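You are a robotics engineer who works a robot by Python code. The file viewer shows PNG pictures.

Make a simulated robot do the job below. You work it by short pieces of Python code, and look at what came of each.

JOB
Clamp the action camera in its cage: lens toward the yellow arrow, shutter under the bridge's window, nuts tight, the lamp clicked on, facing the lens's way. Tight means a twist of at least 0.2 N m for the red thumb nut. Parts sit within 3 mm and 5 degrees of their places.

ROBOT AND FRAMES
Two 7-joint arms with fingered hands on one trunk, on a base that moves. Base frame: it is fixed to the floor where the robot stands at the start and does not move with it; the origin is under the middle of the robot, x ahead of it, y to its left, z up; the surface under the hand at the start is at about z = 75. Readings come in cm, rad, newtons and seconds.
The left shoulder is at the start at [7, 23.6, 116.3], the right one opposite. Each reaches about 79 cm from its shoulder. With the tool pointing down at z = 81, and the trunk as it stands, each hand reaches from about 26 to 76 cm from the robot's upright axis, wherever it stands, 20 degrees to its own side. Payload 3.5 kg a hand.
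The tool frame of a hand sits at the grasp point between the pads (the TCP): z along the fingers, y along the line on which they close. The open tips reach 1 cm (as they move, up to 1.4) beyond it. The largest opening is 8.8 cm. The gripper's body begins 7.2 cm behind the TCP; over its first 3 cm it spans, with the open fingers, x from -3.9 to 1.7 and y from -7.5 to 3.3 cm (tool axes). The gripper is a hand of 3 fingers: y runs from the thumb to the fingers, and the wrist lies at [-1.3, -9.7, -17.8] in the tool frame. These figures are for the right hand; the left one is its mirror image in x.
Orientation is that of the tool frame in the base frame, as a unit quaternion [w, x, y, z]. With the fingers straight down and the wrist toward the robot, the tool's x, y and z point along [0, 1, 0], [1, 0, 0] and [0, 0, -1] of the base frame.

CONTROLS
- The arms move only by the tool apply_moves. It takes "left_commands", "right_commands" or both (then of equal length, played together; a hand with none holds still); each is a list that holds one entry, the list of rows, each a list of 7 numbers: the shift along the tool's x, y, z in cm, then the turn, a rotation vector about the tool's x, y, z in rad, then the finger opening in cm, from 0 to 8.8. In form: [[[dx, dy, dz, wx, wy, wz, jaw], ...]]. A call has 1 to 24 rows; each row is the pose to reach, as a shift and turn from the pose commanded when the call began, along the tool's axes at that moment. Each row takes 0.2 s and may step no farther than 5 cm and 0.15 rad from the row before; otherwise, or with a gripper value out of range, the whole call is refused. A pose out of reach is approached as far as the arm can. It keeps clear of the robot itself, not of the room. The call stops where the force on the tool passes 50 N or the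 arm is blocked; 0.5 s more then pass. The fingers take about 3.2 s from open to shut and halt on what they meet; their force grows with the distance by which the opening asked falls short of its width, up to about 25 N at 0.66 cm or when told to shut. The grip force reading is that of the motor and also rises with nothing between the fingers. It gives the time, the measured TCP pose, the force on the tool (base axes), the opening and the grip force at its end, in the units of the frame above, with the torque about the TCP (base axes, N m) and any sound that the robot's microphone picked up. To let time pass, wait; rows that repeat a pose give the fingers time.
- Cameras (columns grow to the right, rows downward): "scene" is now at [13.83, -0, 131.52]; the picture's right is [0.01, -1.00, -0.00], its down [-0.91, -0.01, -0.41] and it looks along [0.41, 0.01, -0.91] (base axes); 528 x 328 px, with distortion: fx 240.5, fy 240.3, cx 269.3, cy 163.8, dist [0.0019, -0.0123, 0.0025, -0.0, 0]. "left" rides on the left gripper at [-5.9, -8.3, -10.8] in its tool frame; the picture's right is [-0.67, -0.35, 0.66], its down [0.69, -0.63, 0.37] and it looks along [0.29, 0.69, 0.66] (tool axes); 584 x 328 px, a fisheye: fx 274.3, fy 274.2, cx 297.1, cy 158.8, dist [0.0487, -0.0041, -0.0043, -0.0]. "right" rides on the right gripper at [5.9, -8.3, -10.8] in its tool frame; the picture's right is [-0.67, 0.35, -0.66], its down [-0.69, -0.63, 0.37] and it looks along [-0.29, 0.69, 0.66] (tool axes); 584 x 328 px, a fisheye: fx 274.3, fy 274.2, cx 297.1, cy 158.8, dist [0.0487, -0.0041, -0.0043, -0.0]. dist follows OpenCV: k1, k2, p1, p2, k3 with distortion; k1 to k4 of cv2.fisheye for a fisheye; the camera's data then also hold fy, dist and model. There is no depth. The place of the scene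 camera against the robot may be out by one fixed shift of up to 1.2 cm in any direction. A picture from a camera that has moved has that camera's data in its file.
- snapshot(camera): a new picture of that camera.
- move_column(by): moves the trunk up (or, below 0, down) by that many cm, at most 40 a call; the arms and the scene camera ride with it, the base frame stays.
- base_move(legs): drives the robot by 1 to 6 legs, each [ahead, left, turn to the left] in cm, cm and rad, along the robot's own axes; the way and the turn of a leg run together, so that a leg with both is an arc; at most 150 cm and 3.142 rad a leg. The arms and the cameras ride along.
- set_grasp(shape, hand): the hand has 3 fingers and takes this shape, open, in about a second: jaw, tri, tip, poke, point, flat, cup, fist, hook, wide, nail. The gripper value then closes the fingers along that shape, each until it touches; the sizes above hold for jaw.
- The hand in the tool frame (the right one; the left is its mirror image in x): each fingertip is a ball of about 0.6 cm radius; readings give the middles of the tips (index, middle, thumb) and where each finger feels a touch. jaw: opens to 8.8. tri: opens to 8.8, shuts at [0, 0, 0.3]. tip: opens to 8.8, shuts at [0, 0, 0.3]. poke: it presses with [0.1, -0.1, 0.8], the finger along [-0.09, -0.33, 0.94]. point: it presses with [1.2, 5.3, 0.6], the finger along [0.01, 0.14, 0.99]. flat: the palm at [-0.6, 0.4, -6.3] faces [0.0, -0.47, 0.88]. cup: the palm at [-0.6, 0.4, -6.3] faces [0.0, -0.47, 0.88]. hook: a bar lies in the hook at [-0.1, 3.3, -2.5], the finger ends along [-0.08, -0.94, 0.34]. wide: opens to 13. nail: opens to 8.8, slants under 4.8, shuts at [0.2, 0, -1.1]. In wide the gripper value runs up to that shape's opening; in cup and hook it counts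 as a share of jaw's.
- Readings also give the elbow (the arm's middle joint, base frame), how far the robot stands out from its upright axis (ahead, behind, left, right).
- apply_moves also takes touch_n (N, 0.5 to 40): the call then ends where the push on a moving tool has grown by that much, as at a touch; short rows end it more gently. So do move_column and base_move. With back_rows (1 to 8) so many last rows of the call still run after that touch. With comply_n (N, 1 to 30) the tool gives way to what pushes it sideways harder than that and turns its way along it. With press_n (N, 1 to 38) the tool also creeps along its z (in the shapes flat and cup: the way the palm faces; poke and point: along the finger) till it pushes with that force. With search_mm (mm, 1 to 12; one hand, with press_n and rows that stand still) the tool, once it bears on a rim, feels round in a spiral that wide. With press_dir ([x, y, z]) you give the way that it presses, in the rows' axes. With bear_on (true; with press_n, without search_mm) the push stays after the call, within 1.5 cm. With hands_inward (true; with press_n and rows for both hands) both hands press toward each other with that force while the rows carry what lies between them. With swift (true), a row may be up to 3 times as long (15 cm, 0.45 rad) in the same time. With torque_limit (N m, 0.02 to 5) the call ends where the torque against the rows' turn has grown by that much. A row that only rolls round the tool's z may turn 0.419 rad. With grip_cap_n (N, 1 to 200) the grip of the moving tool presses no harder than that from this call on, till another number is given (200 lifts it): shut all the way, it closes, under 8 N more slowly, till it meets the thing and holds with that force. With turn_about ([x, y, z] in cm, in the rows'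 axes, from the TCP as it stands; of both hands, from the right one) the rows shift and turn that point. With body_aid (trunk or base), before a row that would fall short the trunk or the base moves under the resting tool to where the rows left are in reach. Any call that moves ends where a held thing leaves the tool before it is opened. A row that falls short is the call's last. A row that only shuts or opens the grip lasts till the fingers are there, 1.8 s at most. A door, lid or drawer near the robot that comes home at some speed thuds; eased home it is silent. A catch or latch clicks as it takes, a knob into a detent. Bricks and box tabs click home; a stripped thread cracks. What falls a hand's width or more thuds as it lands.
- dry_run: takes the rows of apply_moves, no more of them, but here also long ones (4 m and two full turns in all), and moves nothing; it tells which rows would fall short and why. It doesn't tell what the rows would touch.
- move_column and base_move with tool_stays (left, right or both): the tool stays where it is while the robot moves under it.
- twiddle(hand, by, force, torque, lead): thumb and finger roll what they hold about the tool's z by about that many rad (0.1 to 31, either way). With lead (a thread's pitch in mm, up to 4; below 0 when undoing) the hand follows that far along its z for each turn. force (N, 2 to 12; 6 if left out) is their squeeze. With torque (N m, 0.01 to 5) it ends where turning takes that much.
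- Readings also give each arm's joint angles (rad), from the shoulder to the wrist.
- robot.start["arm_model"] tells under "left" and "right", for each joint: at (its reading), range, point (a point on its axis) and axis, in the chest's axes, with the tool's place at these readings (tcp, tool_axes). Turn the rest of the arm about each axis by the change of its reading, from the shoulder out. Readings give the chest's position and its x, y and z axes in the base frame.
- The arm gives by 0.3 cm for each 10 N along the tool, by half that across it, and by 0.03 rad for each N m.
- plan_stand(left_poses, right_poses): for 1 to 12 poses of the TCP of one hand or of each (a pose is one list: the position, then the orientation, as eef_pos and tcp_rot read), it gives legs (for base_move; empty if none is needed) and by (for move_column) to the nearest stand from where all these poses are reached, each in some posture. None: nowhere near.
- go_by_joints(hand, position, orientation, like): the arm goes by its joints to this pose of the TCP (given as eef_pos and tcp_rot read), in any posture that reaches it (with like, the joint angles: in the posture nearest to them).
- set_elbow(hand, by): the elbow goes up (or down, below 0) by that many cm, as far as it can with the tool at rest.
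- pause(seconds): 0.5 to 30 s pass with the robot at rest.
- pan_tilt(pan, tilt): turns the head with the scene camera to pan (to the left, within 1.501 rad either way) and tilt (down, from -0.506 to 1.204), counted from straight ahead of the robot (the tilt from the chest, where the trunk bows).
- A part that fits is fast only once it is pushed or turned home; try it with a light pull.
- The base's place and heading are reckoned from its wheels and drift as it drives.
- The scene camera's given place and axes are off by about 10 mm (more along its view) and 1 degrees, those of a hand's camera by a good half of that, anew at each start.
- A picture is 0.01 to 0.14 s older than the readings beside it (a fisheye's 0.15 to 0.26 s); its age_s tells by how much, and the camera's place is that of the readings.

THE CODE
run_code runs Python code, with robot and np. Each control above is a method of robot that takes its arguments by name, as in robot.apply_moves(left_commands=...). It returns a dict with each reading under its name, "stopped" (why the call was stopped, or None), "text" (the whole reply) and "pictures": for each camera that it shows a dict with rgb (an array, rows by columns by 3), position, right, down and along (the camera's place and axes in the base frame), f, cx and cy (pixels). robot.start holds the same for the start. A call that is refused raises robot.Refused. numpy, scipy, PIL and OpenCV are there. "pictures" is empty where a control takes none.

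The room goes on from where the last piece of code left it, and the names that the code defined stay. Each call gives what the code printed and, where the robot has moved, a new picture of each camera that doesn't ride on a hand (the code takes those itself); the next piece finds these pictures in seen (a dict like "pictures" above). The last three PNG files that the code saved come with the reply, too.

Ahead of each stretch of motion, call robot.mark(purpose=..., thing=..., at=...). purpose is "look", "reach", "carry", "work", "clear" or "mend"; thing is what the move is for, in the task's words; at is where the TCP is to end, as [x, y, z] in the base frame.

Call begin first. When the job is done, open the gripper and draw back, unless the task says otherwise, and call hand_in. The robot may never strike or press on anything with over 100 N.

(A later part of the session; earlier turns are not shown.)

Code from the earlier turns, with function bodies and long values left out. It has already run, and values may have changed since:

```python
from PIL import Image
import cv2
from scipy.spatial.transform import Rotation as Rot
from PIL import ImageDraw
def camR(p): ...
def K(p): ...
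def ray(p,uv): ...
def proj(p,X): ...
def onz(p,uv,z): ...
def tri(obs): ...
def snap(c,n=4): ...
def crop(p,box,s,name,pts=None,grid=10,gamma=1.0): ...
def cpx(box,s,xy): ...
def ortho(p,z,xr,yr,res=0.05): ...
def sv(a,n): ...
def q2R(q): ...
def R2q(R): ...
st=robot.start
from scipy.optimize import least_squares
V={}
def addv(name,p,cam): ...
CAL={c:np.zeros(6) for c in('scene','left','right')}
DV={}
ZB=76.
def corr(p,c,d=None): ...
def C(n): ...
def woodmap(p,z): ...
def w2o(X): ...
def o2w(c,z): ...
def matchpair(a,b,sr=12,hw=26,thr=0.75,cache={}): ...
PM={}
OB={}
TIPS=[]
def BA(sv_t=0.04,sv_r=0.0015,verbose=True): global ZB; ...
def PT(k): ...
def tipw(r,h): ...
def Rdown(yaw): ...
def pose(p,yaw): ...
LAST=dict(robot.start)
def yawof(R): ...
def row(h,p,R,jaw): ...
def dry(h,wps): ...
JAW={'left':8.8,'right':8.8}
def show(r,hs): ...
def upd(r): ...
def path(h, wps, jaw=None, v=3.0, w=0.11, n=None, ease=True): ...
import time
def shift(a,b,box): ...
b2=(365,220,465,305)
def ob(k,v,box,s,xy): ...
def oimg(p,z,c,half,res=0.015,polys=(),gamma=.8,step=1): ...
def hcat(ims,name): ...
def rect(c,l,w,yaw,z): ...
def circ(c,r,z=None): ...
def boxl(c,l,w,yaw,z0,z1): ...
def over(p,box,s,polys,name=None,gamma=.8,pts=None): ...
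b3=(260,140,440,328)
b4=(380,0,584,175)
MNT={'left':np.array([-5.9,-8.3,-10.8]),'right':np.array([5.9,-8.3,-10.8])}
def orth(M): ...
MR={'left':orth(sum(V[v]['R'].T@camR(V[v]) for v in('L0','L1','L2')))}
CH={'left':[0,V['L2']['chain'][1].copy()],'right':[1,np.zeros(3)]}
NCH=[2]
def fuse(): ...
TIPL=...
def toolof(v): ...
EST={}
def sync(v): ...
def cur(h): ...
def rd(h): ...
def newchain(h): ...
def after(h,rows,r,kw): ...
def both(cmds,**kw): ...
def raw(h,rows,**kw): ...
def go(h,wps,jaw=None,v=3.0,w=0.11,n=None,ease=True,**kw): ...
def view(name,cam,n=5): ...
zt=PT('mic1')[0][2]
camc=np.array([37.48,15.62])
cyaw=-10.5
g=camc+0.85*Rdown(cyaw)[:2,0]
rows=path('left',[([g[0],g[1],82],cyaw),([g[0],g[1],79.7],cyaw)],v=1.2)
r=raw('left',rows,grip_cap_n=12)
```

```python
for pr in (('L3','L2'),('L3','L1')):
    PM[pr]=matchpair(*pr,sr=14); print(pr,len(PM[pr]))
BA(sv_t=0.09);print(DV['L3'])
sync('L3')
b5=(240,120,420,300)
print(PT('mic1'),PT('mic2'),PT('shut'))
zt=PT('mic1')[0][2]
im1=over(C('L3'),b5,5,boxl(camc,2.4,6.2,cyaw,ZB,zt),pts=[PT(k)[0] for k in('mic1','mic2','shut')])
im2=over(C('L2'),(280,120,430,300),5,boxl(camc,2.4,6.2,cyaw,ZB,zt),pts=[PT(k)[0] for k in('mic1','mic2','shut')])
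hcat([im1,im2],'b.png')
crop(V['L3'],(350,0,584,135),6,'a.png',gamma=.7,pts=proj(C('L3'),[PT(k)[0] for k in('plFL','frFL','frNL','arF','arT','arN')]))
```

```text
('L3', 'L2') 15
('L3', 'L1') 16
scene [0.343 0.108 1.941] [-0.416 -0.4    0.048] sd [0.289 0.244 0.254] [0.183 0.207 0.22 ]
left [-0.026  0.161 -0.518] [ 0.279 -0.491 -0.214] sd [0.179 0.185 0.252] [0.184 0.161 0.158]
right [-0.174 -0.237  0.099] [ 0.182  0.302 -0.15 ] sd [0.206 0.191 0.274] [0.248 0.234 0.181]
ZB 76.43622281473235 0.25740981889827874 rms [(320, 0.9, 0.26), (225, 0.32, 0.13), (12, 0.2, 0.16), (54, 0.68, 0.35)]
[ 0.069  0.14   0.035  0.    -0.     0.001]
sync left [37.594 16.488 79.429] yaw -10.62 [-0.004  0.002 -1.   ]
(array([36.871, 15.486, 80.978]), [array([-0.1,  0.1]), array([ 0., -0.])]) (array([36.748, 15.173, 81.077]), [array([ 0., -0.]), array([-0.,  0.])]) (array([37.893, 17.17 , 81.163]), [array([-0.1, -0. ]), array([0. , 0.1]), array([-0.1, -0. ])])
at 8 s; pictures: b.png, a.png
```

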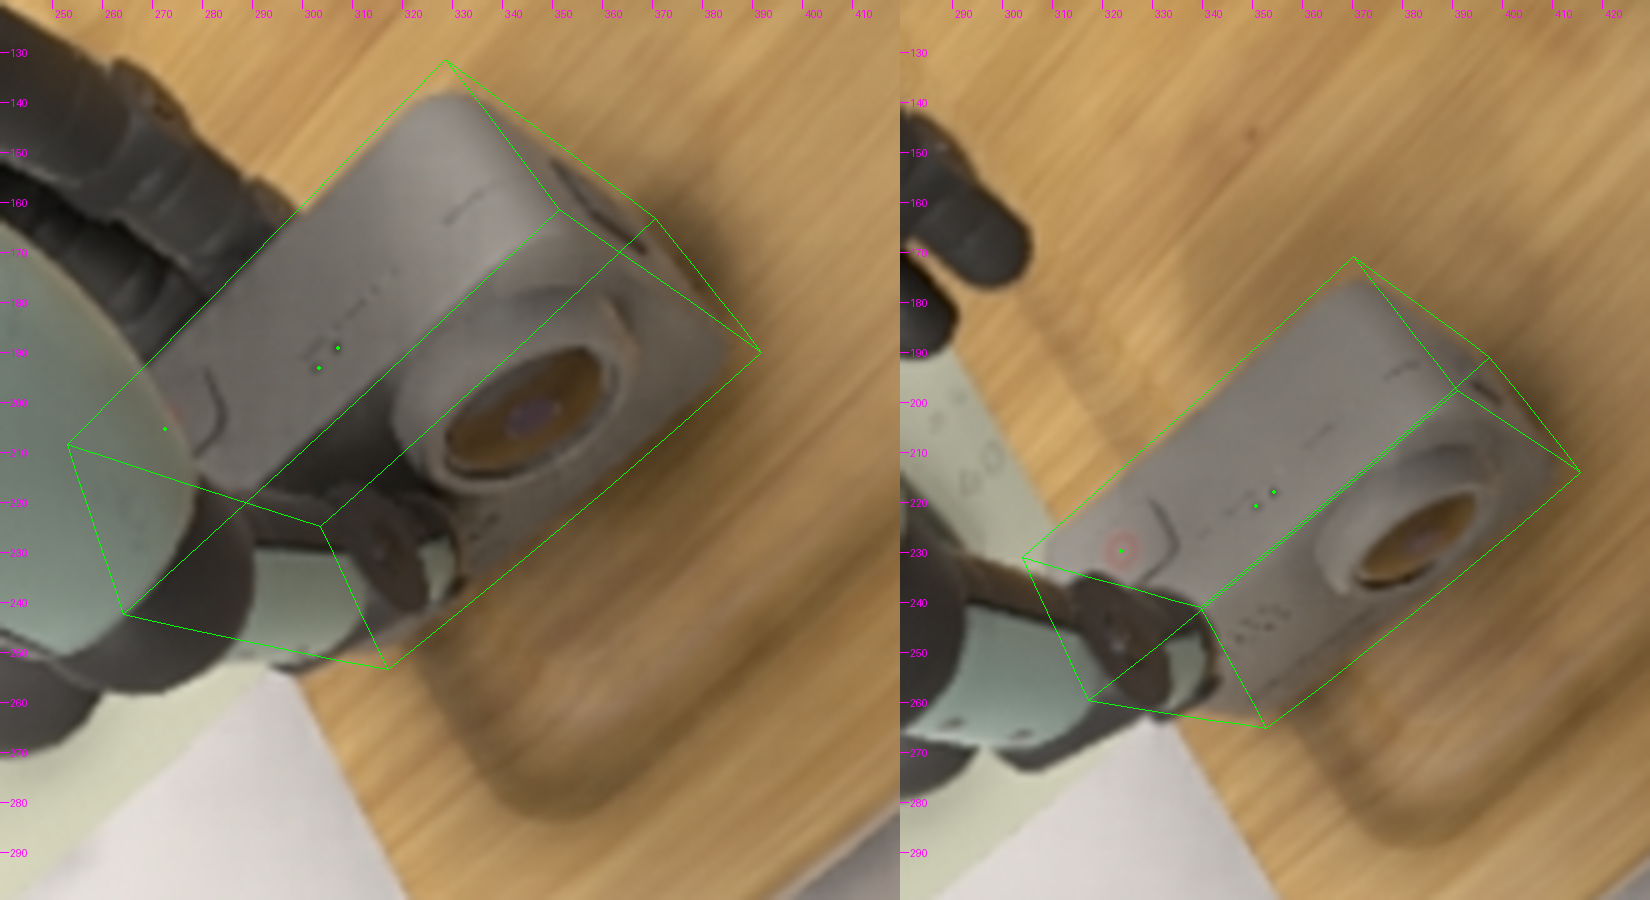

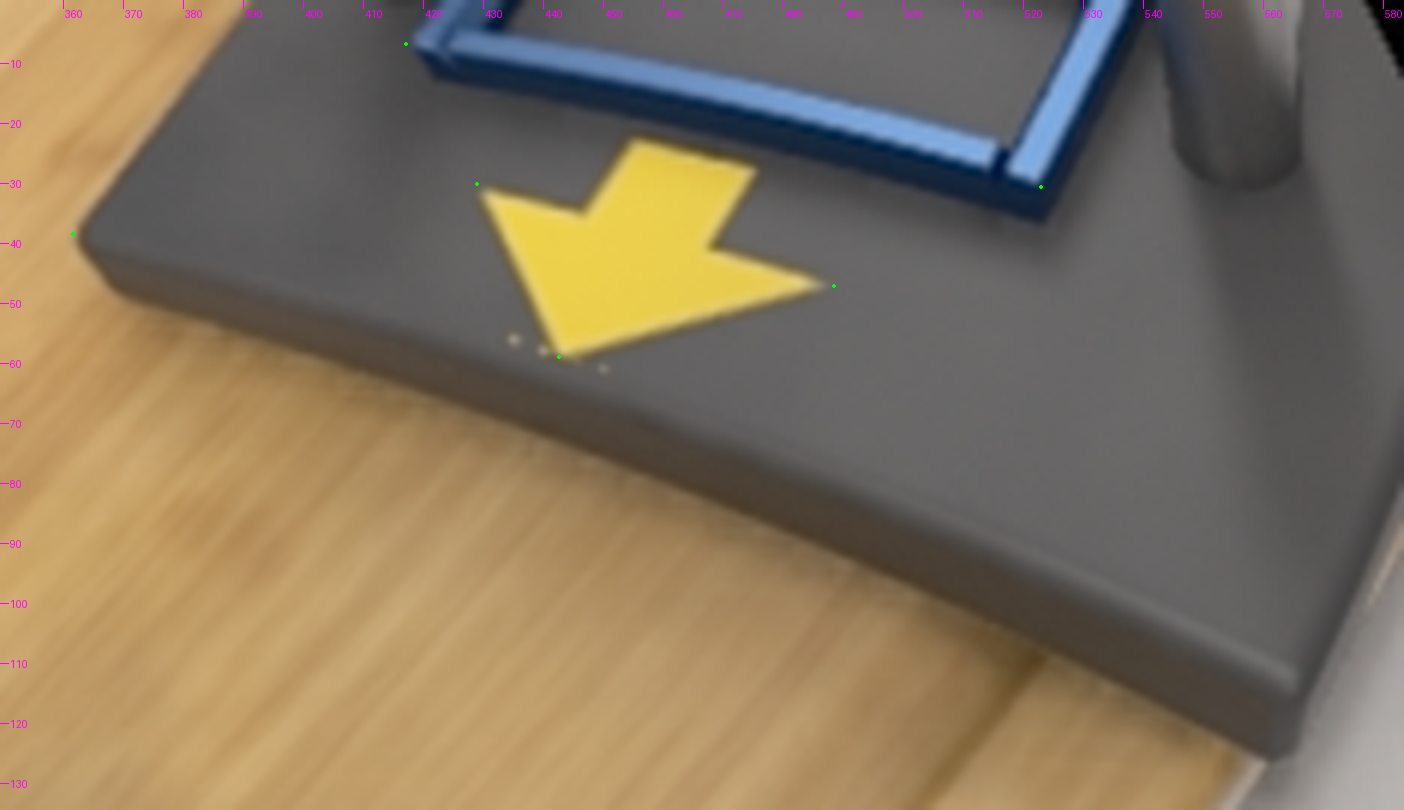

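```python
b6=(350,0,584,135)
for k,xy in {'plFL':(75,235),'frFL':(410,43),'frNL':(1042,187),'arF':(478,186),'arT':(561,358),'arN':(832,286)}.items(): ob(k,'L3',b6,6,xy)
def cage():
    a,b=(PT('postF')[0]+PT('shF')[0])/2,(PT('postN')[0]+PT('shN')[0])/2
    return (a+b)[:2]/2,np.degrees(np.arctan2(*(a-b)[[1,0]]))
cc,cy_=cage();print(cc,cy_)
ty=-90+cy_; t=cc+1.02*Rdown(ty)[:2,0]
robot.mark(purpose='carry',thing='action camera',at=[t[0],t[1],81.1])
r=go('left',[([37.6,16.2,83.5],-13),([37.9,10,88.5],-45),([t[0],t[1]+1.2,88.5],ty+3),([t[0],t[1],86],ty),([t[0],t[1],83.0],ty)],v=2.2,w=0.12)
view('L4','left');view('S4','scene')
crop(V['L4'],(0,0,584,328),2.5,'a.png',grid=20,pts=proj(C('L4'),[PT(k)[0] for k in OB]))
crop(V['S4'],(230,110,320,200),11,'b.png',gamma=.8)
```

```text
[37.173 -0.068] 0.5101141379907373
t 11.1 stopped: stopped in row 16 (left hand): the held thing left the tool; the commanded pose is now the measured one
left [38.31, 0.05, 86.51] yaw -88.6 z [-0.004  0.002 -1.   ] F [0.1, -0.2, 0.2] T [-0.04, 0.04, 0.01] open 0.58 grip 0.1 tips [[-0.43, 0.85, 0.2], [0.87, 0.91, 0.27], [-0.02, -0.82, 0.14]]
  > left joints allow a turn about the tool's z of: [4.363, -1.745]
  > stopped in row 16 (left hand): the held thing left the tool; the commanded pose is now the measured one
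L4 cam-derived tcp [38.315 -0.049 86.545] read [38.31  0.05 86.51]
at 11 s; pictures: scene, a.png, b.png
```

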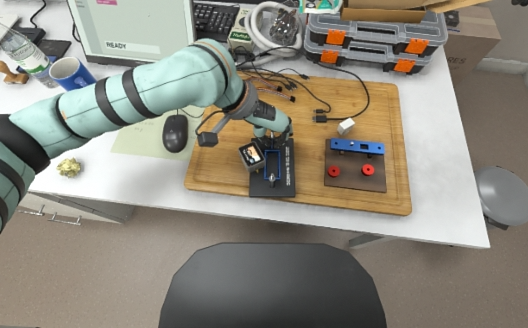

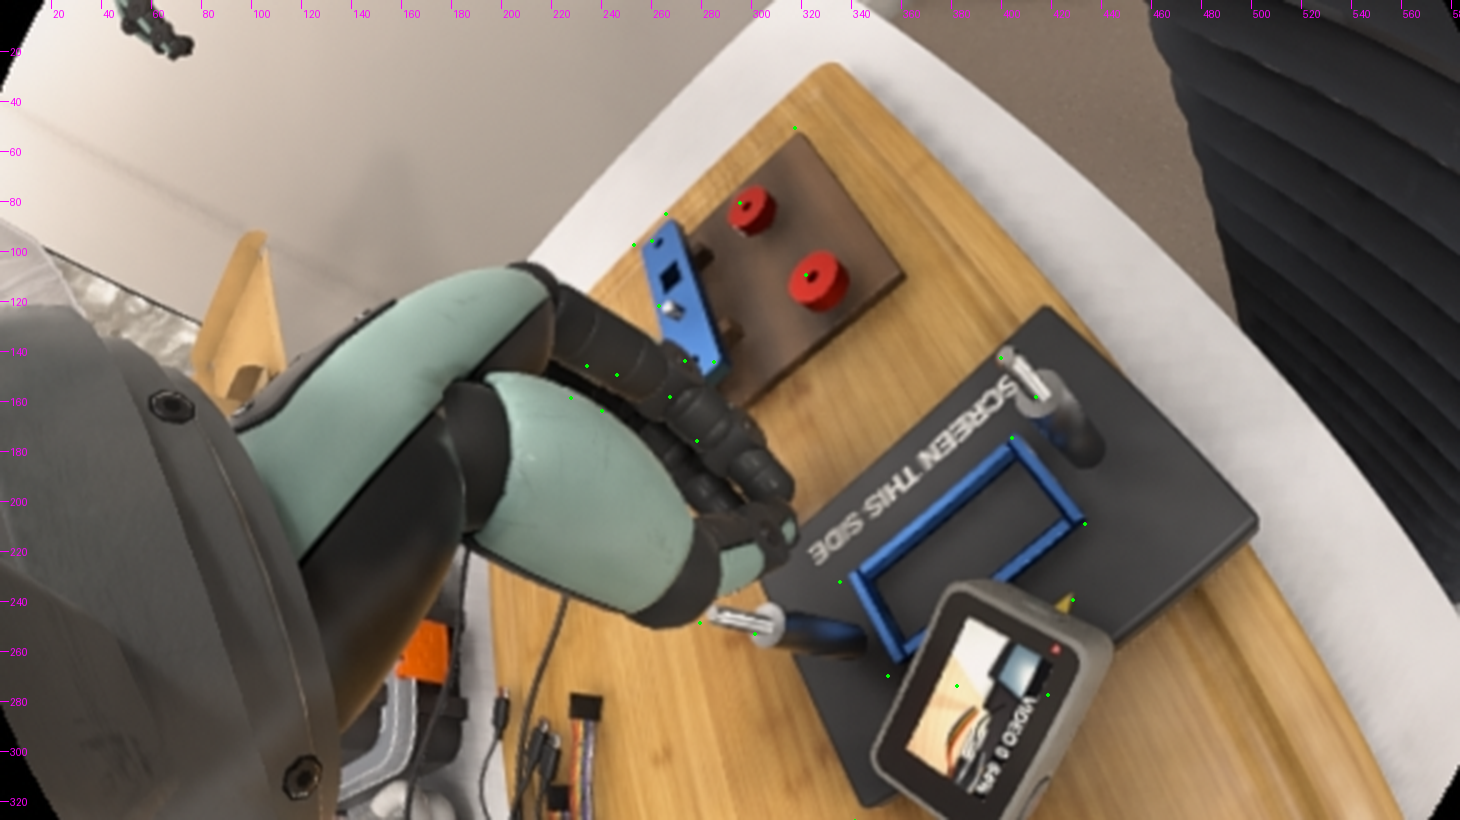

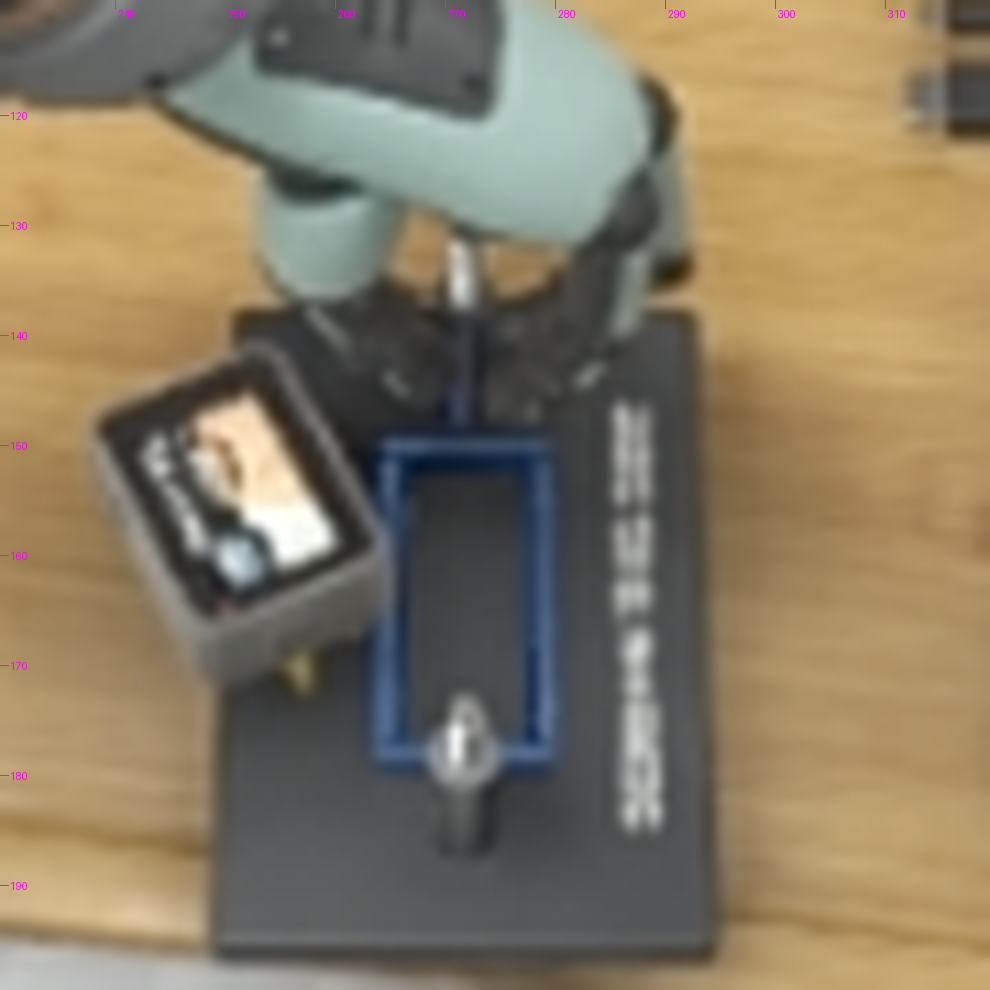

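```python
S4=V.pop('S4')
print(S4['position'],shift(V['S0'],S4,(320,110,410,215)),shift(V['S0'],S4,(266,150,298,200)))
for pr in (('L4','L1'),('L4','L0'),('L4','S0'),('L4','R0'),('L4','L2')):
    PM[pr]=matchpair(*pr,sr=16); print(pr,len(PM[pr]))
b7=(270,110,510,328);b8=(245,40,370,165)
crop(V['L4'],b7,6,'a.png',gamma=.7);crop(V['L4'],b8,9,'b.png',gamma=.7)
crop(S4,(230,132,275,180),22,'c.png',gamma=.7,grid=5)
```

```text
[ 13.83  -0.02 131.48] [ 0.002 -0.167] [-0.031 -0.135]
('L4', 'L1') 4
('L4', 'L0') 2
('L4', 'S0') 6
('L4', 'R0') 3
('L4', 'L2') 3
at 11 s; pictures: a.png, b.png, c.png
```

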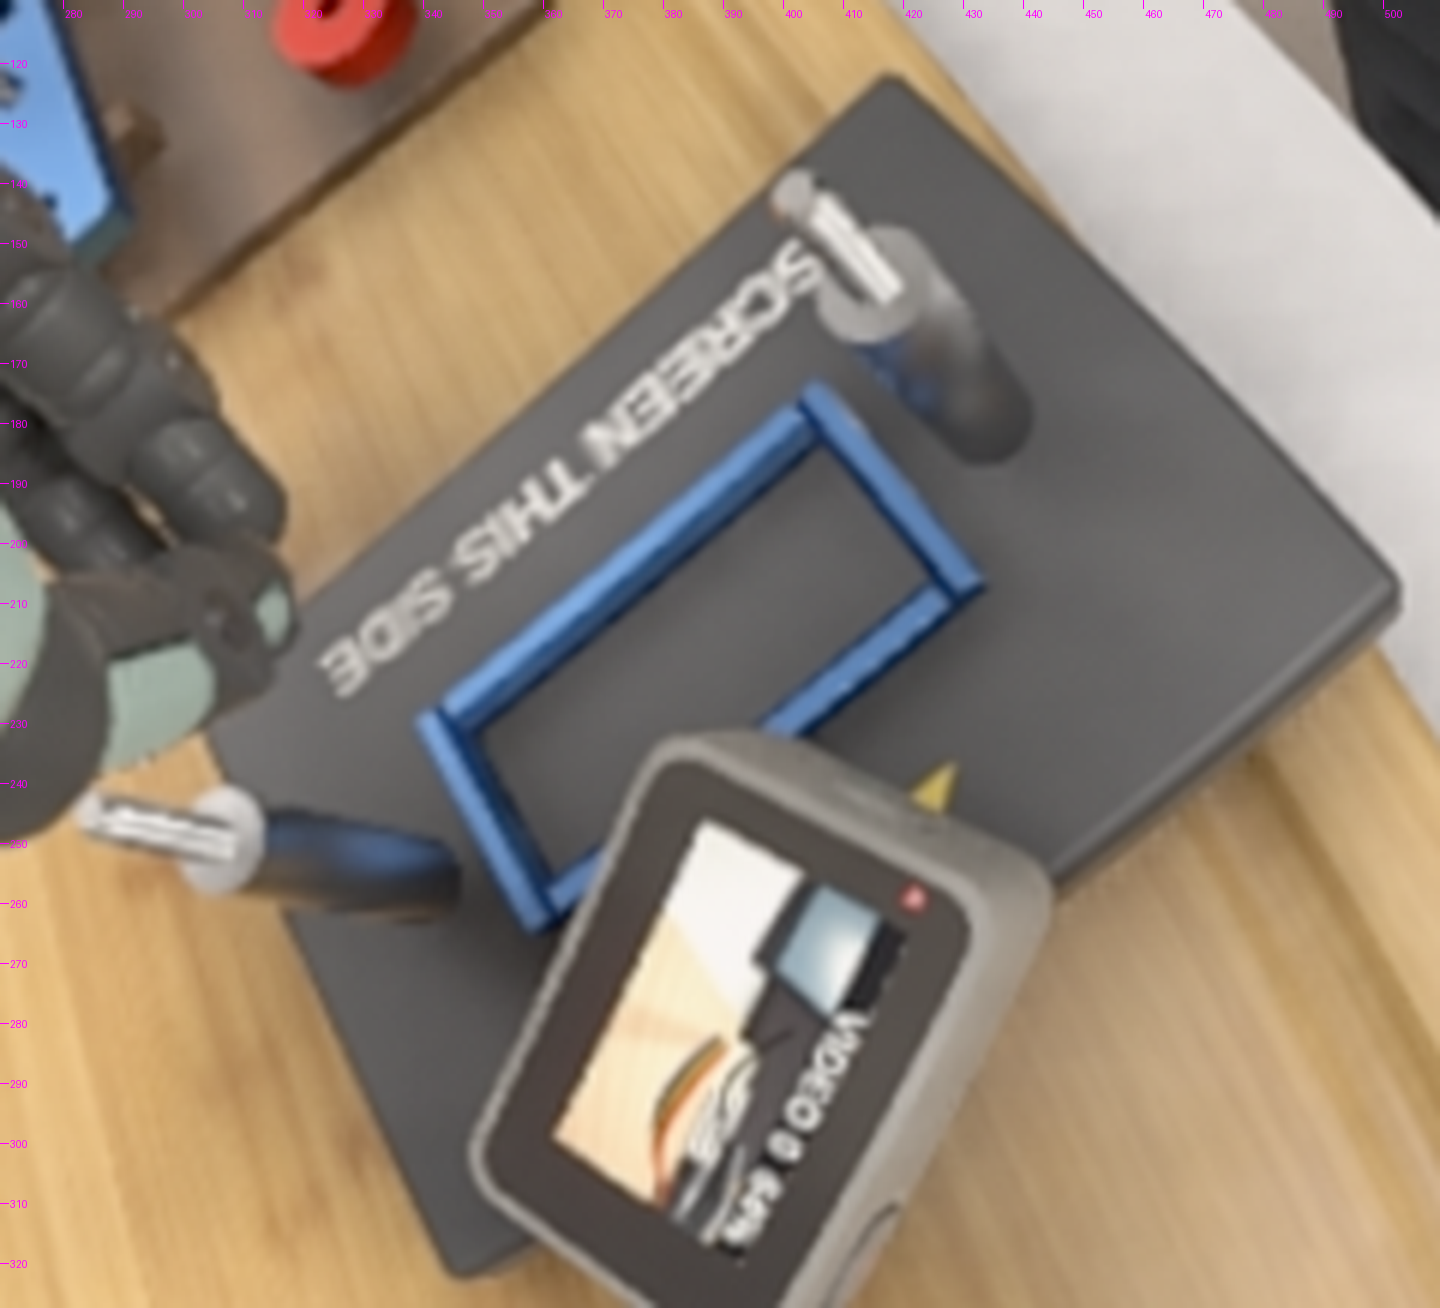

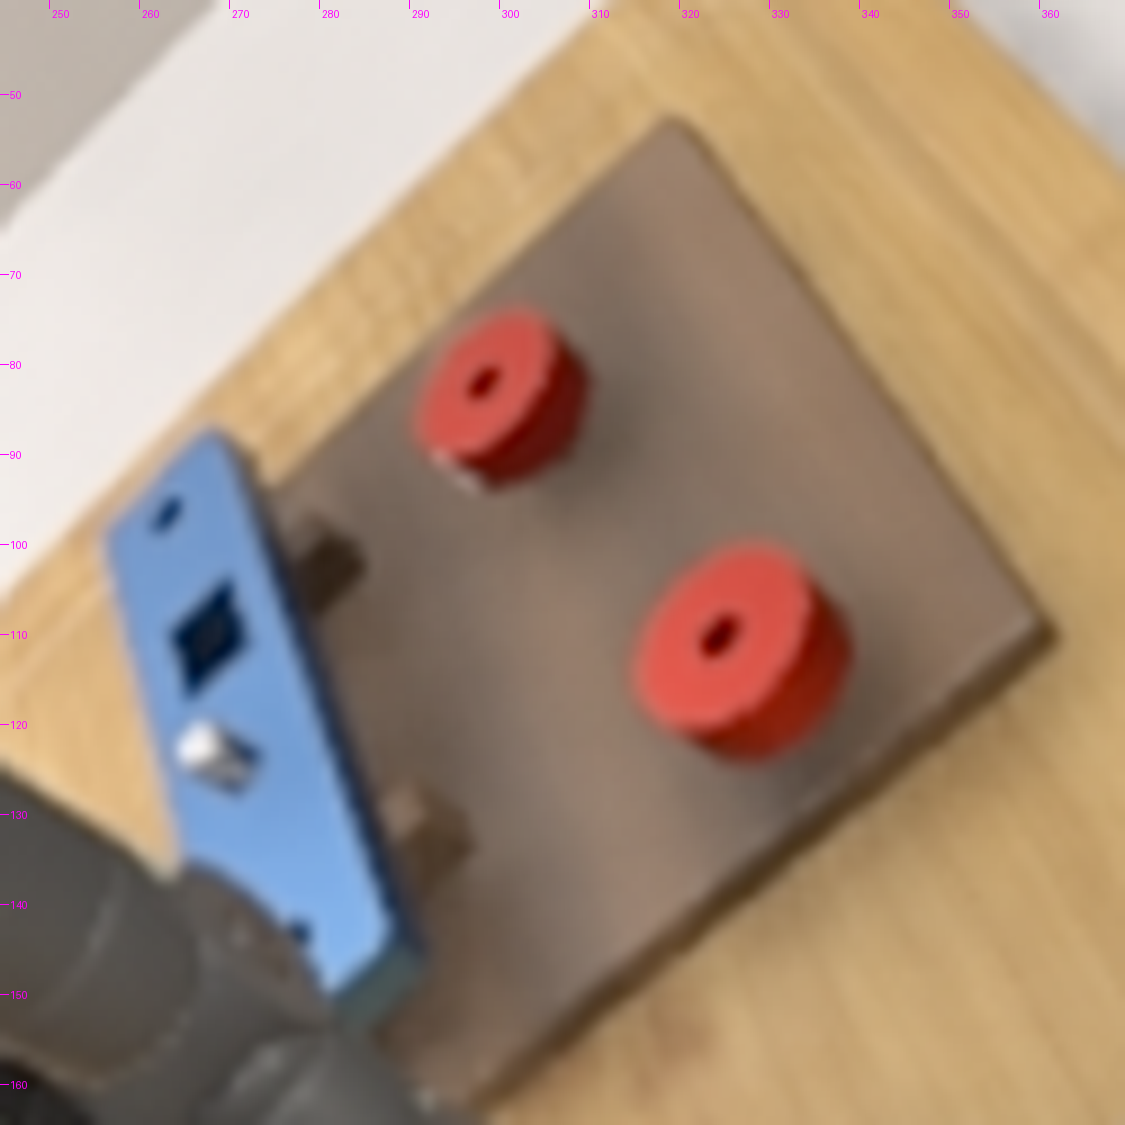

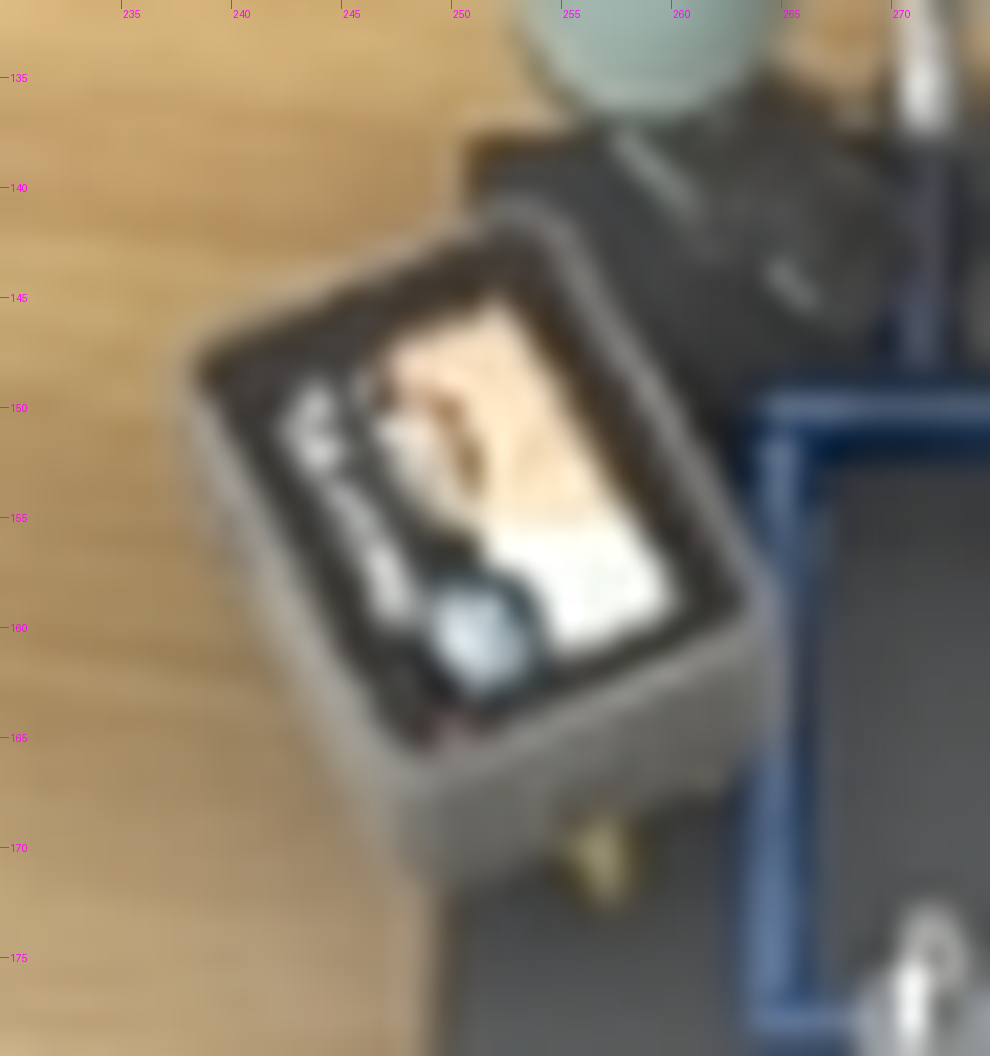

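```python
for k,xy in {'plFL':(455,1284),'frFL':(531,936),'frFR':(412,718),'frNR':(818,376),'frNL':(985,577),'shN':(870,284),'postN':(795,194),'shF':(221,838),'postF':(92,812),'arN':(958,757)}.items(): ob(k,'L4',b7,6,xy)
for k,xy in {'holeB':(167,515),'stud':(199,745),'nut1':(720,636),'nut2':(484,383),'trayNR':(673,110),'brNR':(212,425),'brFR':(102,537)}.items(): ob(k,'L4',b8,9,xy)
addv('S4',S4,'scene');PM[('S0','S4')]=matchpair('S0','S4',sr=8);print(len(PM[('S0','S4')]))
b9=(230,132,275,180)
for k,a,b in (('scrA',(703,817),(684,603)),('scrB',(552,1135),(503,298)),('led',(914,897),(440,735))): ob(k,'L4',b7,6,a);ob(k,'S4',b9,22,b)
TIPL[:]=[(v,np.array(x)+[0,.1,-.3],uv,5) for v,x,uv,s in TIPL];fuse()
BA(sv_t=0.09)
for pr in (('L4','L1'),('L4','L0'),('L4','S0'),('L4','R0'),('L4','L2')):
    PM[pr]=matchpair(*pr,sr=8); print(pr,len(PM[pr]))
BA(sv_t=0.09);print(DV)
for k in OB: print(k,*PT(k))
sync('L4');print(cage())
```

```text
39
scene [0.421 0.244 1.644] [-0.384 -0.411 -0.059] sd [0.192 0.183 0.197] [0.155 0.174 0.195]
left [-0.121  0.071 -0.93 ] [ 0.168 -0.463 -0.233] sd [0.141 0.106 0.153] [0.152 0.127 0.14 ]
right [ 0.099 -0.208  0.001] [ 0.188  0.108 -0.264] sd [0.19  0.168 0.222] [0.225 0.211 0.169]
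ZB 76.61849832849528 0.24314970809402134 rms [(434, 0.8, 0.2), (312, 0.35, 0.15), (12, 0.44, 0.4), (66, 0.9, 0.3)]
('L4', 'L1') 3
('L4', 'L0') 2
('L4', 'S0') 4
('L4', 'R0') 3
('L4', 'L2') 3
scene [0.464 0.25  1.635] [-0.372 -0.46  -0.063] sd [0.193 0.183 0.198] [0.155 0.175 0.195]
left [-0.124  0.068 -0.933] [ 0.159 -0.484 -0.215] sd [0.141 0.106 0.153] [0.152 0.127 0.14 ]
right [ 0.094 -0.208  0.008] [ 0.203  0.09  -0.251] sd [0.19  0.168 0.222] [0.225 0.211 0.169]
ZB 76.63892892449567 0.2432505867916393 rms [(428, 0.83, 0.2), (312, 0.35, 0.16), (12, 0.43, 0.39), (66, 0.88, 0.31)]
{'S0': array([ 0.023,  0.002,  0.023, -0.   , -0.   ,  0.   ]), 'L0': array([ 0.042, -0.045,  0.115,  0.   , -0.   , -0.001]), 'R0': array([ 0.005, -0.011,  0.   ,  0.   ,  0.   , -0.   ]), 'L1': array([ 0.152,  0.057,  0.141,  0.   ,  0.   , -0.   ]), 'L2': array([-0.11 , -0.085, -0.116, -0.001,  0.   , -0.001]), 'L3': array([ 0.149,  0.181,  0.087,  0.   , -0.   ,  0.002]), 'L4': array([-0.24 , -0.104, -0.274,  0.   , -0.   ,  0.001]), 'S4': array([-0.019, -0.   , -0.01 , -0.   ,  0.   , -0.   ])}
holeA [ 42.298 -15.229  79.703] [array([-0., -0.]), array([-0.,  0.])]
holeB [ 41.185 -25.203  79.647] [array([-0.1,  0.1]), array([ 0.1, -0. ]), array([-0.1, -0.1])]
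stud [ 41.922 -18.723  80.459] [array([-0. ,  0.2]), array([ 0.1, -0.1]), array([-0.2, -0. ])]
nut1 [ 35.527 -14.262  78.884] [array([-0.1, -0. ]), array([0.1, 0. ]), array([ 0. , -0.2])]
nut2 [ 35.979 -22.118  78.897] [array([-0.2,  0. ]), array([0.1, 0.2]), array([-0.1, -0.1])]
trayNR [ 31.088 -26.067  77.361] [array([-0.1, -0.1]), array([0. , 0.3]), array([-0.1,  0. ])]
trayFL [ 44.843 -13.486  77.182] [array([-0., -0.]), array([-0.,  0.])]
lampT1 [ 48.998 -19.041  80.621] [array([0., 0.]), array([ 0., -0.])]
lampT2 [ 47.486 -20.151  80.466] [array([-0.1, -0.2]), array([-0.1,  0.4])]
lampT3 [ 45.635 -17.339  80.53 ] [array([0.1, 0.1]), array([ 0.1, -0.2])]
lampT4 [ 47.235 -16.262  80.499] [array([0., 0.]), array([ 0. , -0.1])]
brFL [ 43.785 -14.245  79.615] [array([-0.1, -0.1]), array([-0.1,  0.3])]
brNL [ 41.066 -13.905  79.471] [array([-0., -0.]), array([-0. ,  0.1])]
brNR [ 39.744 -26.305  79.521] [array([-0.2, -0.1]), array([ 0.3, -0. ]), array([ 0.2, -0.3])]
brFR [ 42.422 -26.542  79.569] [array([-0.2,  0.1]), array([ 0.3, -0.2]), array([ 0.1, -0.4])]
plFL [44.276  5.072 78.208] [array([0.2, 0.2]), array([-0.5,  0.3]), array([0.1, 0.3]), array([-0.2, -0.1]), array([-0.3,  0. ]), array([-0.5, -0.4])]
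postF [41.984 -0.102 85.086] [array([ 0.2, -0.2]), array([-0.2,  0.3]), array([0.5, 0.4]), array([-0.1,  0. ])]
frFL [40.685  1.741 78.875] [array([0.4, 0.3]), array([0. , 0.5]), array([-0.5,  0.2]), array([-0.3, -0.2]), array([-0.4,  0.2]), array([-0.5,  0.2])]
frFR [40.706 -1.963 78.873] [array([-0.4,  0.4]), array([ 0.1, -0.6]), array([ 0. , -0.5]), array([-0.3, -0.3]), array([0.1, 0.1])]
frNR [33.316 -2.081 78.675] [array([ 0.1, -0.4]), array([-0.2,  0.2]), array([0. , 0.2]), array([-0.4,  0.2])]
frNL [33.217  1.669 78.828] [array([ 0. , -0.1]), array([0. , 0.1]), array([-0.2, -0.2]), array([-0.2, -0.1]), array([0.1, 0.1])]
postN [31.955 -0.201 85.057] [array([-0.2,  0.3]), array([-0.,  0.]), array([-0.4, -0.3])]
shF [41.983 -0.123 82.82 ] [array([0.2, 0.2]), array([ 0., -0.]), array([-0.3,  0.1])]
shN [31.961 -0.219 82.766] [array([-0.2,  0.3]), array([ 0.1, -0. ]), array([-0.1, -0.2]), array([ 0.2, -0.3])]
arF [39.093  3.089 78.326] [array([-0.4, -0.1]), array([-0.2,  0. ]), array([0.1, 0.3]), array([-0.1, -0.4]), array([-0.2, -0.3])]
arT [36.881  4.878 78.364] [array([-0.2,  0.3]), array([0.1, 0.1]), array([-0.1, -0.3]), array([-0.2, -0.1])]
arN [34.822  3.065 78.274] [array([-0.3,  0.1]), array([ 0., -0.]), array([ 0.1, -0.2]), array([ 0.2, -0.1]), array([0.2, 0.1])]
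shut [37.66  17.108 81.393] [array([ 0. , -0.1]), array([-0.,  0.]), array([ 0., -0.])]
mic1 [36.638 15.423 81.222] [array([-0.1,  0.1]), array([ 0. , -0.1])]
mic2 [36.515 15.109 81.322] [array([ 0., -0.]), array([-0.,  0.])]
scrA [37.334  2.423 80.587] [array([-0.5,  0.1]), array([-0.1,  0.1])]
scrB [41.05   4.485 80.214] [array([-0.7,  0.2]), array([-0. ,  0.2])]
led [35.643  4.787 81.092] [array([ 0.2, -0. ]), array([ 0. , -0.1])]
sync left [38.323  0.036 86.907] yaw -88.71 [-0.001  0.002 -1.   ]
(array([36.971, -0.161]), np.float64(0.5592483409564729))
at 11 s; pictures: none, as the robot has not moved
```

```python
PRI=np.r_[.7,.7,1.8,[.017]*3,.4,.4,1.0,[.009]*3,.4,.4,1.0,[.009]*3]
EXTRA=[]
def BA(sv_t=0.09,sv_r=0.0015,verbose=True):
    global ZB
    cams=list(CAL);vs=list(V)
    x0=np.r_[np.concatenate([CAL[c] for c in cams]),ZB,np.concatenate([DV.get(v,np.zeros(6)) for v in vs])]
    Rr={v:camR(V[v]) for v in vs}
    loc=lambda v,uv: ray(V[v],np.array(uv).reshape(-1,2))@Rr[v]
    ix={v:i for i,v in enumerate(vs)};ci=np.array([cams.index(V[v]['cam']) for v in vs])
    RR=np.array([Rr[v] for v in vs]);PP=np.array([V[v]['position'] for v in vs])
    pm=[(a,b,ms) for (a,b),ms in PM.items() if ms and a in V and b in V]
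    ia=np.concatenate([[ix[a]]*len(ms) for a,b,ms in pm]);ib=np.concatenate([[ix[b]]*len(ms) for a,b,ms in pm])
    da=np.vstack([loc(a,[m[0] for m in ms]) for a,b,ms in pm]);db=np.vstack([loc(b,[m[1] for m in ms]) for a,b,ms in pm])
    obs=[o for o in OB.values() if len(o)>1]
    oi=np.concatenate([[i]*len(o) for i,o in enumerate(obs)]);ov=np.array([ix[v] for o in obs for v in o]);od=np.array([loc(v,uv)[0] for o in obs for v,uv in o.items()])
    S=np.zeros((len(obs),len(oi)));S[oi,np.arange(len(oi))]=1
    tp=[(ix[v],X,loc(v,uv)[0],s) for v,X,uv,s in TIPS]
    def f(x,parts=False):
        z=x[18];E=x[:18].reshape(3,6)[ci]+x[19:].reshape(-1,6)
        Q=RR@Rot.from_rotvec(E[:,3:]).as_matrix();P=PP+np.einsum('nij,nj->ni',RR,E[:,:3])
        A=np.einsum('nij,nj->ni',Q[ia],da);B=np.einsum('nij,nj->ni',Q[ib],db)
        ta=(z-P[ia,2])/A[:,2];tb=(z-P[ib,2])/B[:,2];s=np.hypot(ta/A[:,2],tb/B[:,2])/270*0.3
        r1=(((P[ia]+A*ta[:,None])-(P[ib]+B*tb[:,None]))[:,:2]/s[:,None]).ravel()
        D=np.einsum('nij,nj->ni',Q[ov],od);O=P[ov];M=np.eye(3)-D[:,:,None]*D[:,None,:];w=np.ones(len(oi))
        for it in range(2):
            Mw=M*w[:,None,None]**2
            X=np.linalg.solve((S@Mw.reshape(-1,9)).reshape(-1,3,3),(S@np.einsum('nij,nj->ni',Mw,O))[...,None])[...,0][oi]
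            w=1/np.linalg.norm(X-O,axis=1)
        r2=(np.einsum('nij,nj->ni',M,X-O)*w[:,None]*270/0.4).ravel()
        r3=[np.zeros(0)]
        for v,X,d,s in tp:
            e=x[:18].reshape(3,6)[ci[v]];u=X-(PP[v]+RR[v]@e[:3]);u/=np.linalg.norm(u); r3.append((u-Q[v]@d)*274/s)
        pr=np.r_[x[:18]/PRI,(x[19:].reshape(-1,6)/np.r_[[sv_t]*3,[sv_r]*3]).ravel()]
        rs=[r1,r2,np.concatenate(r3),pr]
        if parts: return rs
        rb=lambda r: np.sign(r)*np.sqrt(4*np.log1p(r*r/4))
        return np.concatenate([rb(rs[0]),rb(rs[1]),rs[2],rs[3]])
    s=least_squares(f,x0,x_scale=np.r_[([1]*3+[.02]*3)*3,1,([1]*3+[.02]*3)*len(vs)],max_nfev=25)
    x=s.x;sd=np.sqrt(np.diag(np.linalg.inv(s.jac.T@s.jac)))
    for i,c in enumerate(cams):
        CAL[c]=x[6*i:6*i+6]
        if verbose: print(c,CAL[c][:3],np.degrees(CAL[c][3:]),'sd',sd[6*i:6*i+3],np.degrees(sd[6*i+3:6*i+6]))
    ZB=x[18]
    for i,v in enumerate(vs): DV[v]=x[19+6*i:25+6*i]
    if verbose: print('ZB',ZB,sd[18],'rms',[(len(r),round(float(np.sqrt(np.mean(r**2))),2),round(float(np.median(abs(r))),2)) for r in f(x,True) if len(r)]);print({v:DV[v][:3].round(2).tolist() for v in vs})
BA(sv_t=0.11);sync('L4');print(cage())
for k in ('shut','mic1','mic2','scrA','scrB','led','plFL','arN','frFL','shF','postF'): print(k,PT(k)[0])
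m1=PT('mic1')[0];camc=m1[:2]+np.array([37.48,15.62])-[36.925,15.616];zt=m1[2]
el=Rdown(-10.5)[:,0];eb=Rdown(-10.5)[:,1];O0=np.r_[camc,ZB];print(O0,zt-ZB)
def planeimg(p,O,eu,ev,ur,vr,res=0.01,gamma=.7,contrast=1):
    us=np.arange(*ur,res);vs=np.arange(vr[1],vr[0],-res);U,W=np.meshgrid(us,vs)
    uv=proj(p,O+U.reshape(-1,1)*eu+W.reshape(-1,1)*ev).astype(np.float32)
    a=cv2.remap(np.asarray(p['rgb'],np.float32),uv[:,0].reshape(U.shape),uv[:,1].reshape(U.shape),cv2.INTER_CUBIC)
    a=np.clip(a/255,0,1)**gamma*255;a=np.clip((a-110)*contrast+110,0,255)
    im=Image.fromarray(a.astype(np.uint8));d=ImageDraw.Draw(im)
    for u in np.arange(np.ceil(ur[0]),ur[1]):
        d.text(((u-ur[0])/res,0),'%g'%u,fill=(255,0,255))
        for v in np.arange(np.ceil(vr[0]),vr[1]):
            x,y=(u-ur[0])/res,(vr[1]-v)/res;d.line([x-3,y,x+3,y],fill=(255,0,255));d.line([x,y-3,x,y+3],fill=(255,0,255));d.text((0,y),'%g'%v,fill=(255,0,255))
    return im
up=np.array([0,0,1.])
hcat([planeimg(C(v),O0-3.05*el,-eb,up,(-2,2),(-.5,5.2),contrast=2) for v in('L1','L2','L3','S0')],'a.png')
hcat([planeimg(C(v),O0-1.12*eb,-el,up,(-3.8,3.8),(-.5,5.2),contrast=2) for v in('L2','L3')],'b.png')
hcat([planeimg(C(v),O0+up*(zt-ZB),-el,eb,(-3.8,3.8),(-2.5,2.),contrast=2) for v in('L2','L1')],'c.png')
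```

```text
scene [0.406 0.203 1.563] [-0.392 -0.41   0.007] sd [0.204 0.19  0.241] [0.156 0.179 0.215]
left [-0.204  0.021 -1.042] [ 0.21  -0.432 -0.178] sd [0.153 0.114 0.186] [0.166 0.132 0.156]
right [ 0.072 -0.26  -0.127] [ 0.154  0.113 -0.203] sd [0.188 0.161 0.279] [0.234 0.225 0.182]
ZB 76.81347699490085 0.27295180521027446 rms [(428, 0.82, 0.19), (312, 0.35, 0.16), (12, 0.33, 0.26), (66, 0.73, 0.29)]
{'S0': [0.03, 0.01, 0.02], 'L0': [0.08, -0.01, 0.13], 'R0': [0.03, 0.02, -0.0], 'L1': [0.16, 0.07, 0.16], 'L2': [-0.12, -0.09, -0.11], 'L3': [0.14, 0.18, 0.09], 'L4': [-0.26, -0.13, -0.28], 'S4': [-0.02, -0.0, -0.01]}
sync left [38.31   0.018 86.928] yaw -88.72 [-0.001  0.002 -1.   ]
(array([36.923, -0.155]), np.float64(0.47570198378816003))
shut [37.63  17.077 81.565]
mic1 [36.609 15.398 81.394]
mic2 [36.486 15.085 81.493]
scrA [37.289  2.424 80.757]
scrB [41.009  4.478 80.373]
led [35.606  4.788 81.258]
plFL [44.221  5.058 78.38 ]
arN [34.78   3.067 78.45 ]
frFL [40.633  1.737 79.047]
shF [41.928 -0.124 82.988]
postF [41.929 -0.103 85.25 ]
[37.164 15.402 76.813] 4.58005519849236
at 11 s; pictures: a.png, b.png, c.png
```

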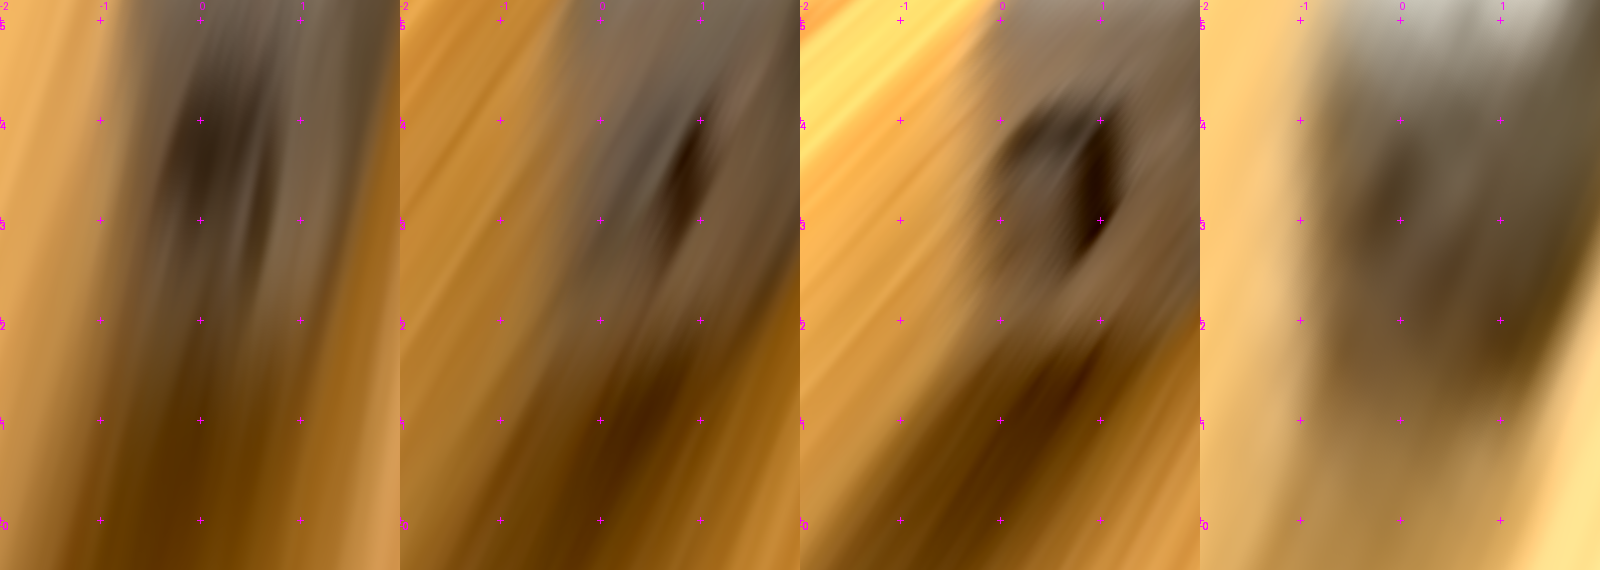

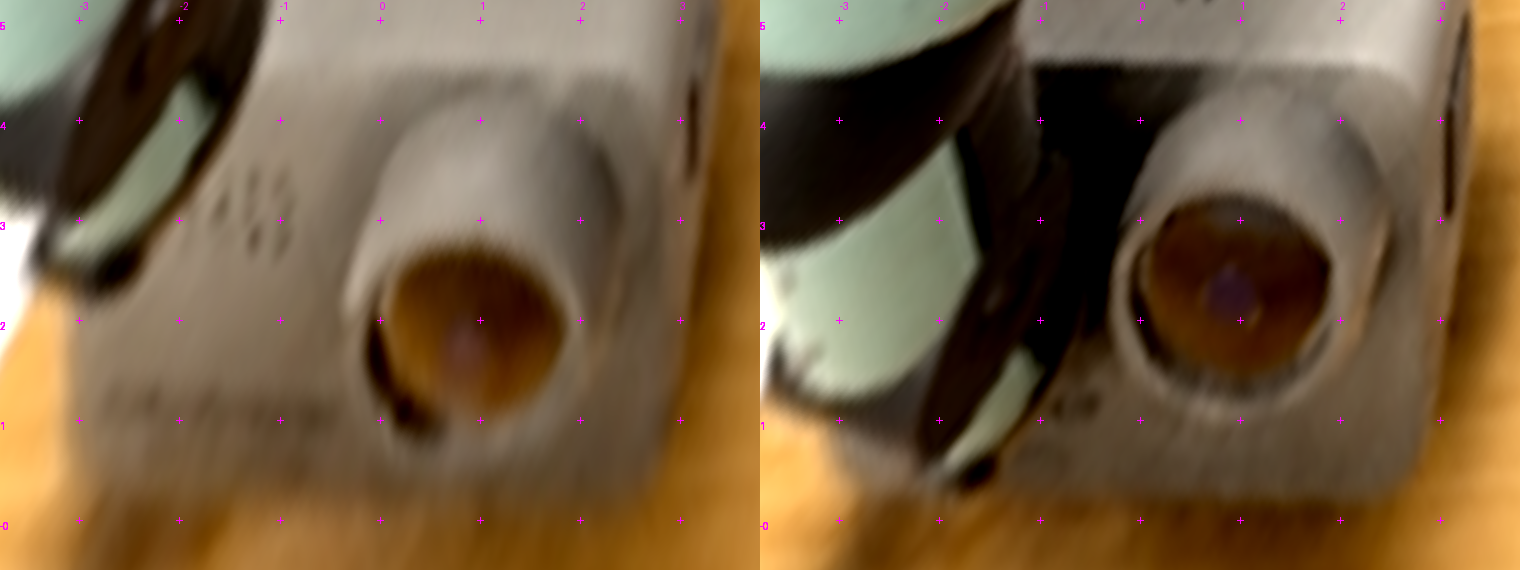

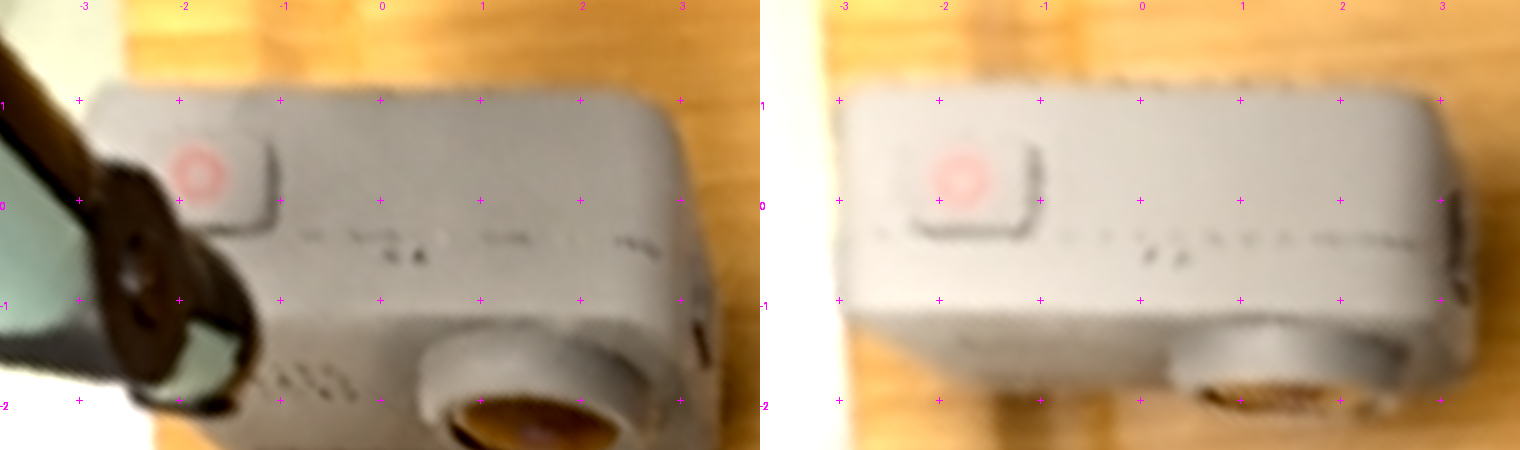

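```python
view('L5','left',6)
print(V['L4']['pos_raw'],V['L5']['pos_raw'],V['L4']['age_s'],V['L5']['age_s'])
print(shift(V['L4'],V['L5'],(330,120,500,300)),shift(V['L4'],V['L5'],(260,40,370,130)))
crop(V['L5'],(330,215,460,328),10,'a.png',gamma=.7)
```

```text
L5 cam-derived tcp [38.315 -0.049 86.545] read [38.31  0.05 86.51]
[32.24  8.09 97.37] [32.24  8.09 97.37] 0.225 0.225
[-0.001  0.   ] [-0.  0.]
at 11 s; pictures: a.png
```

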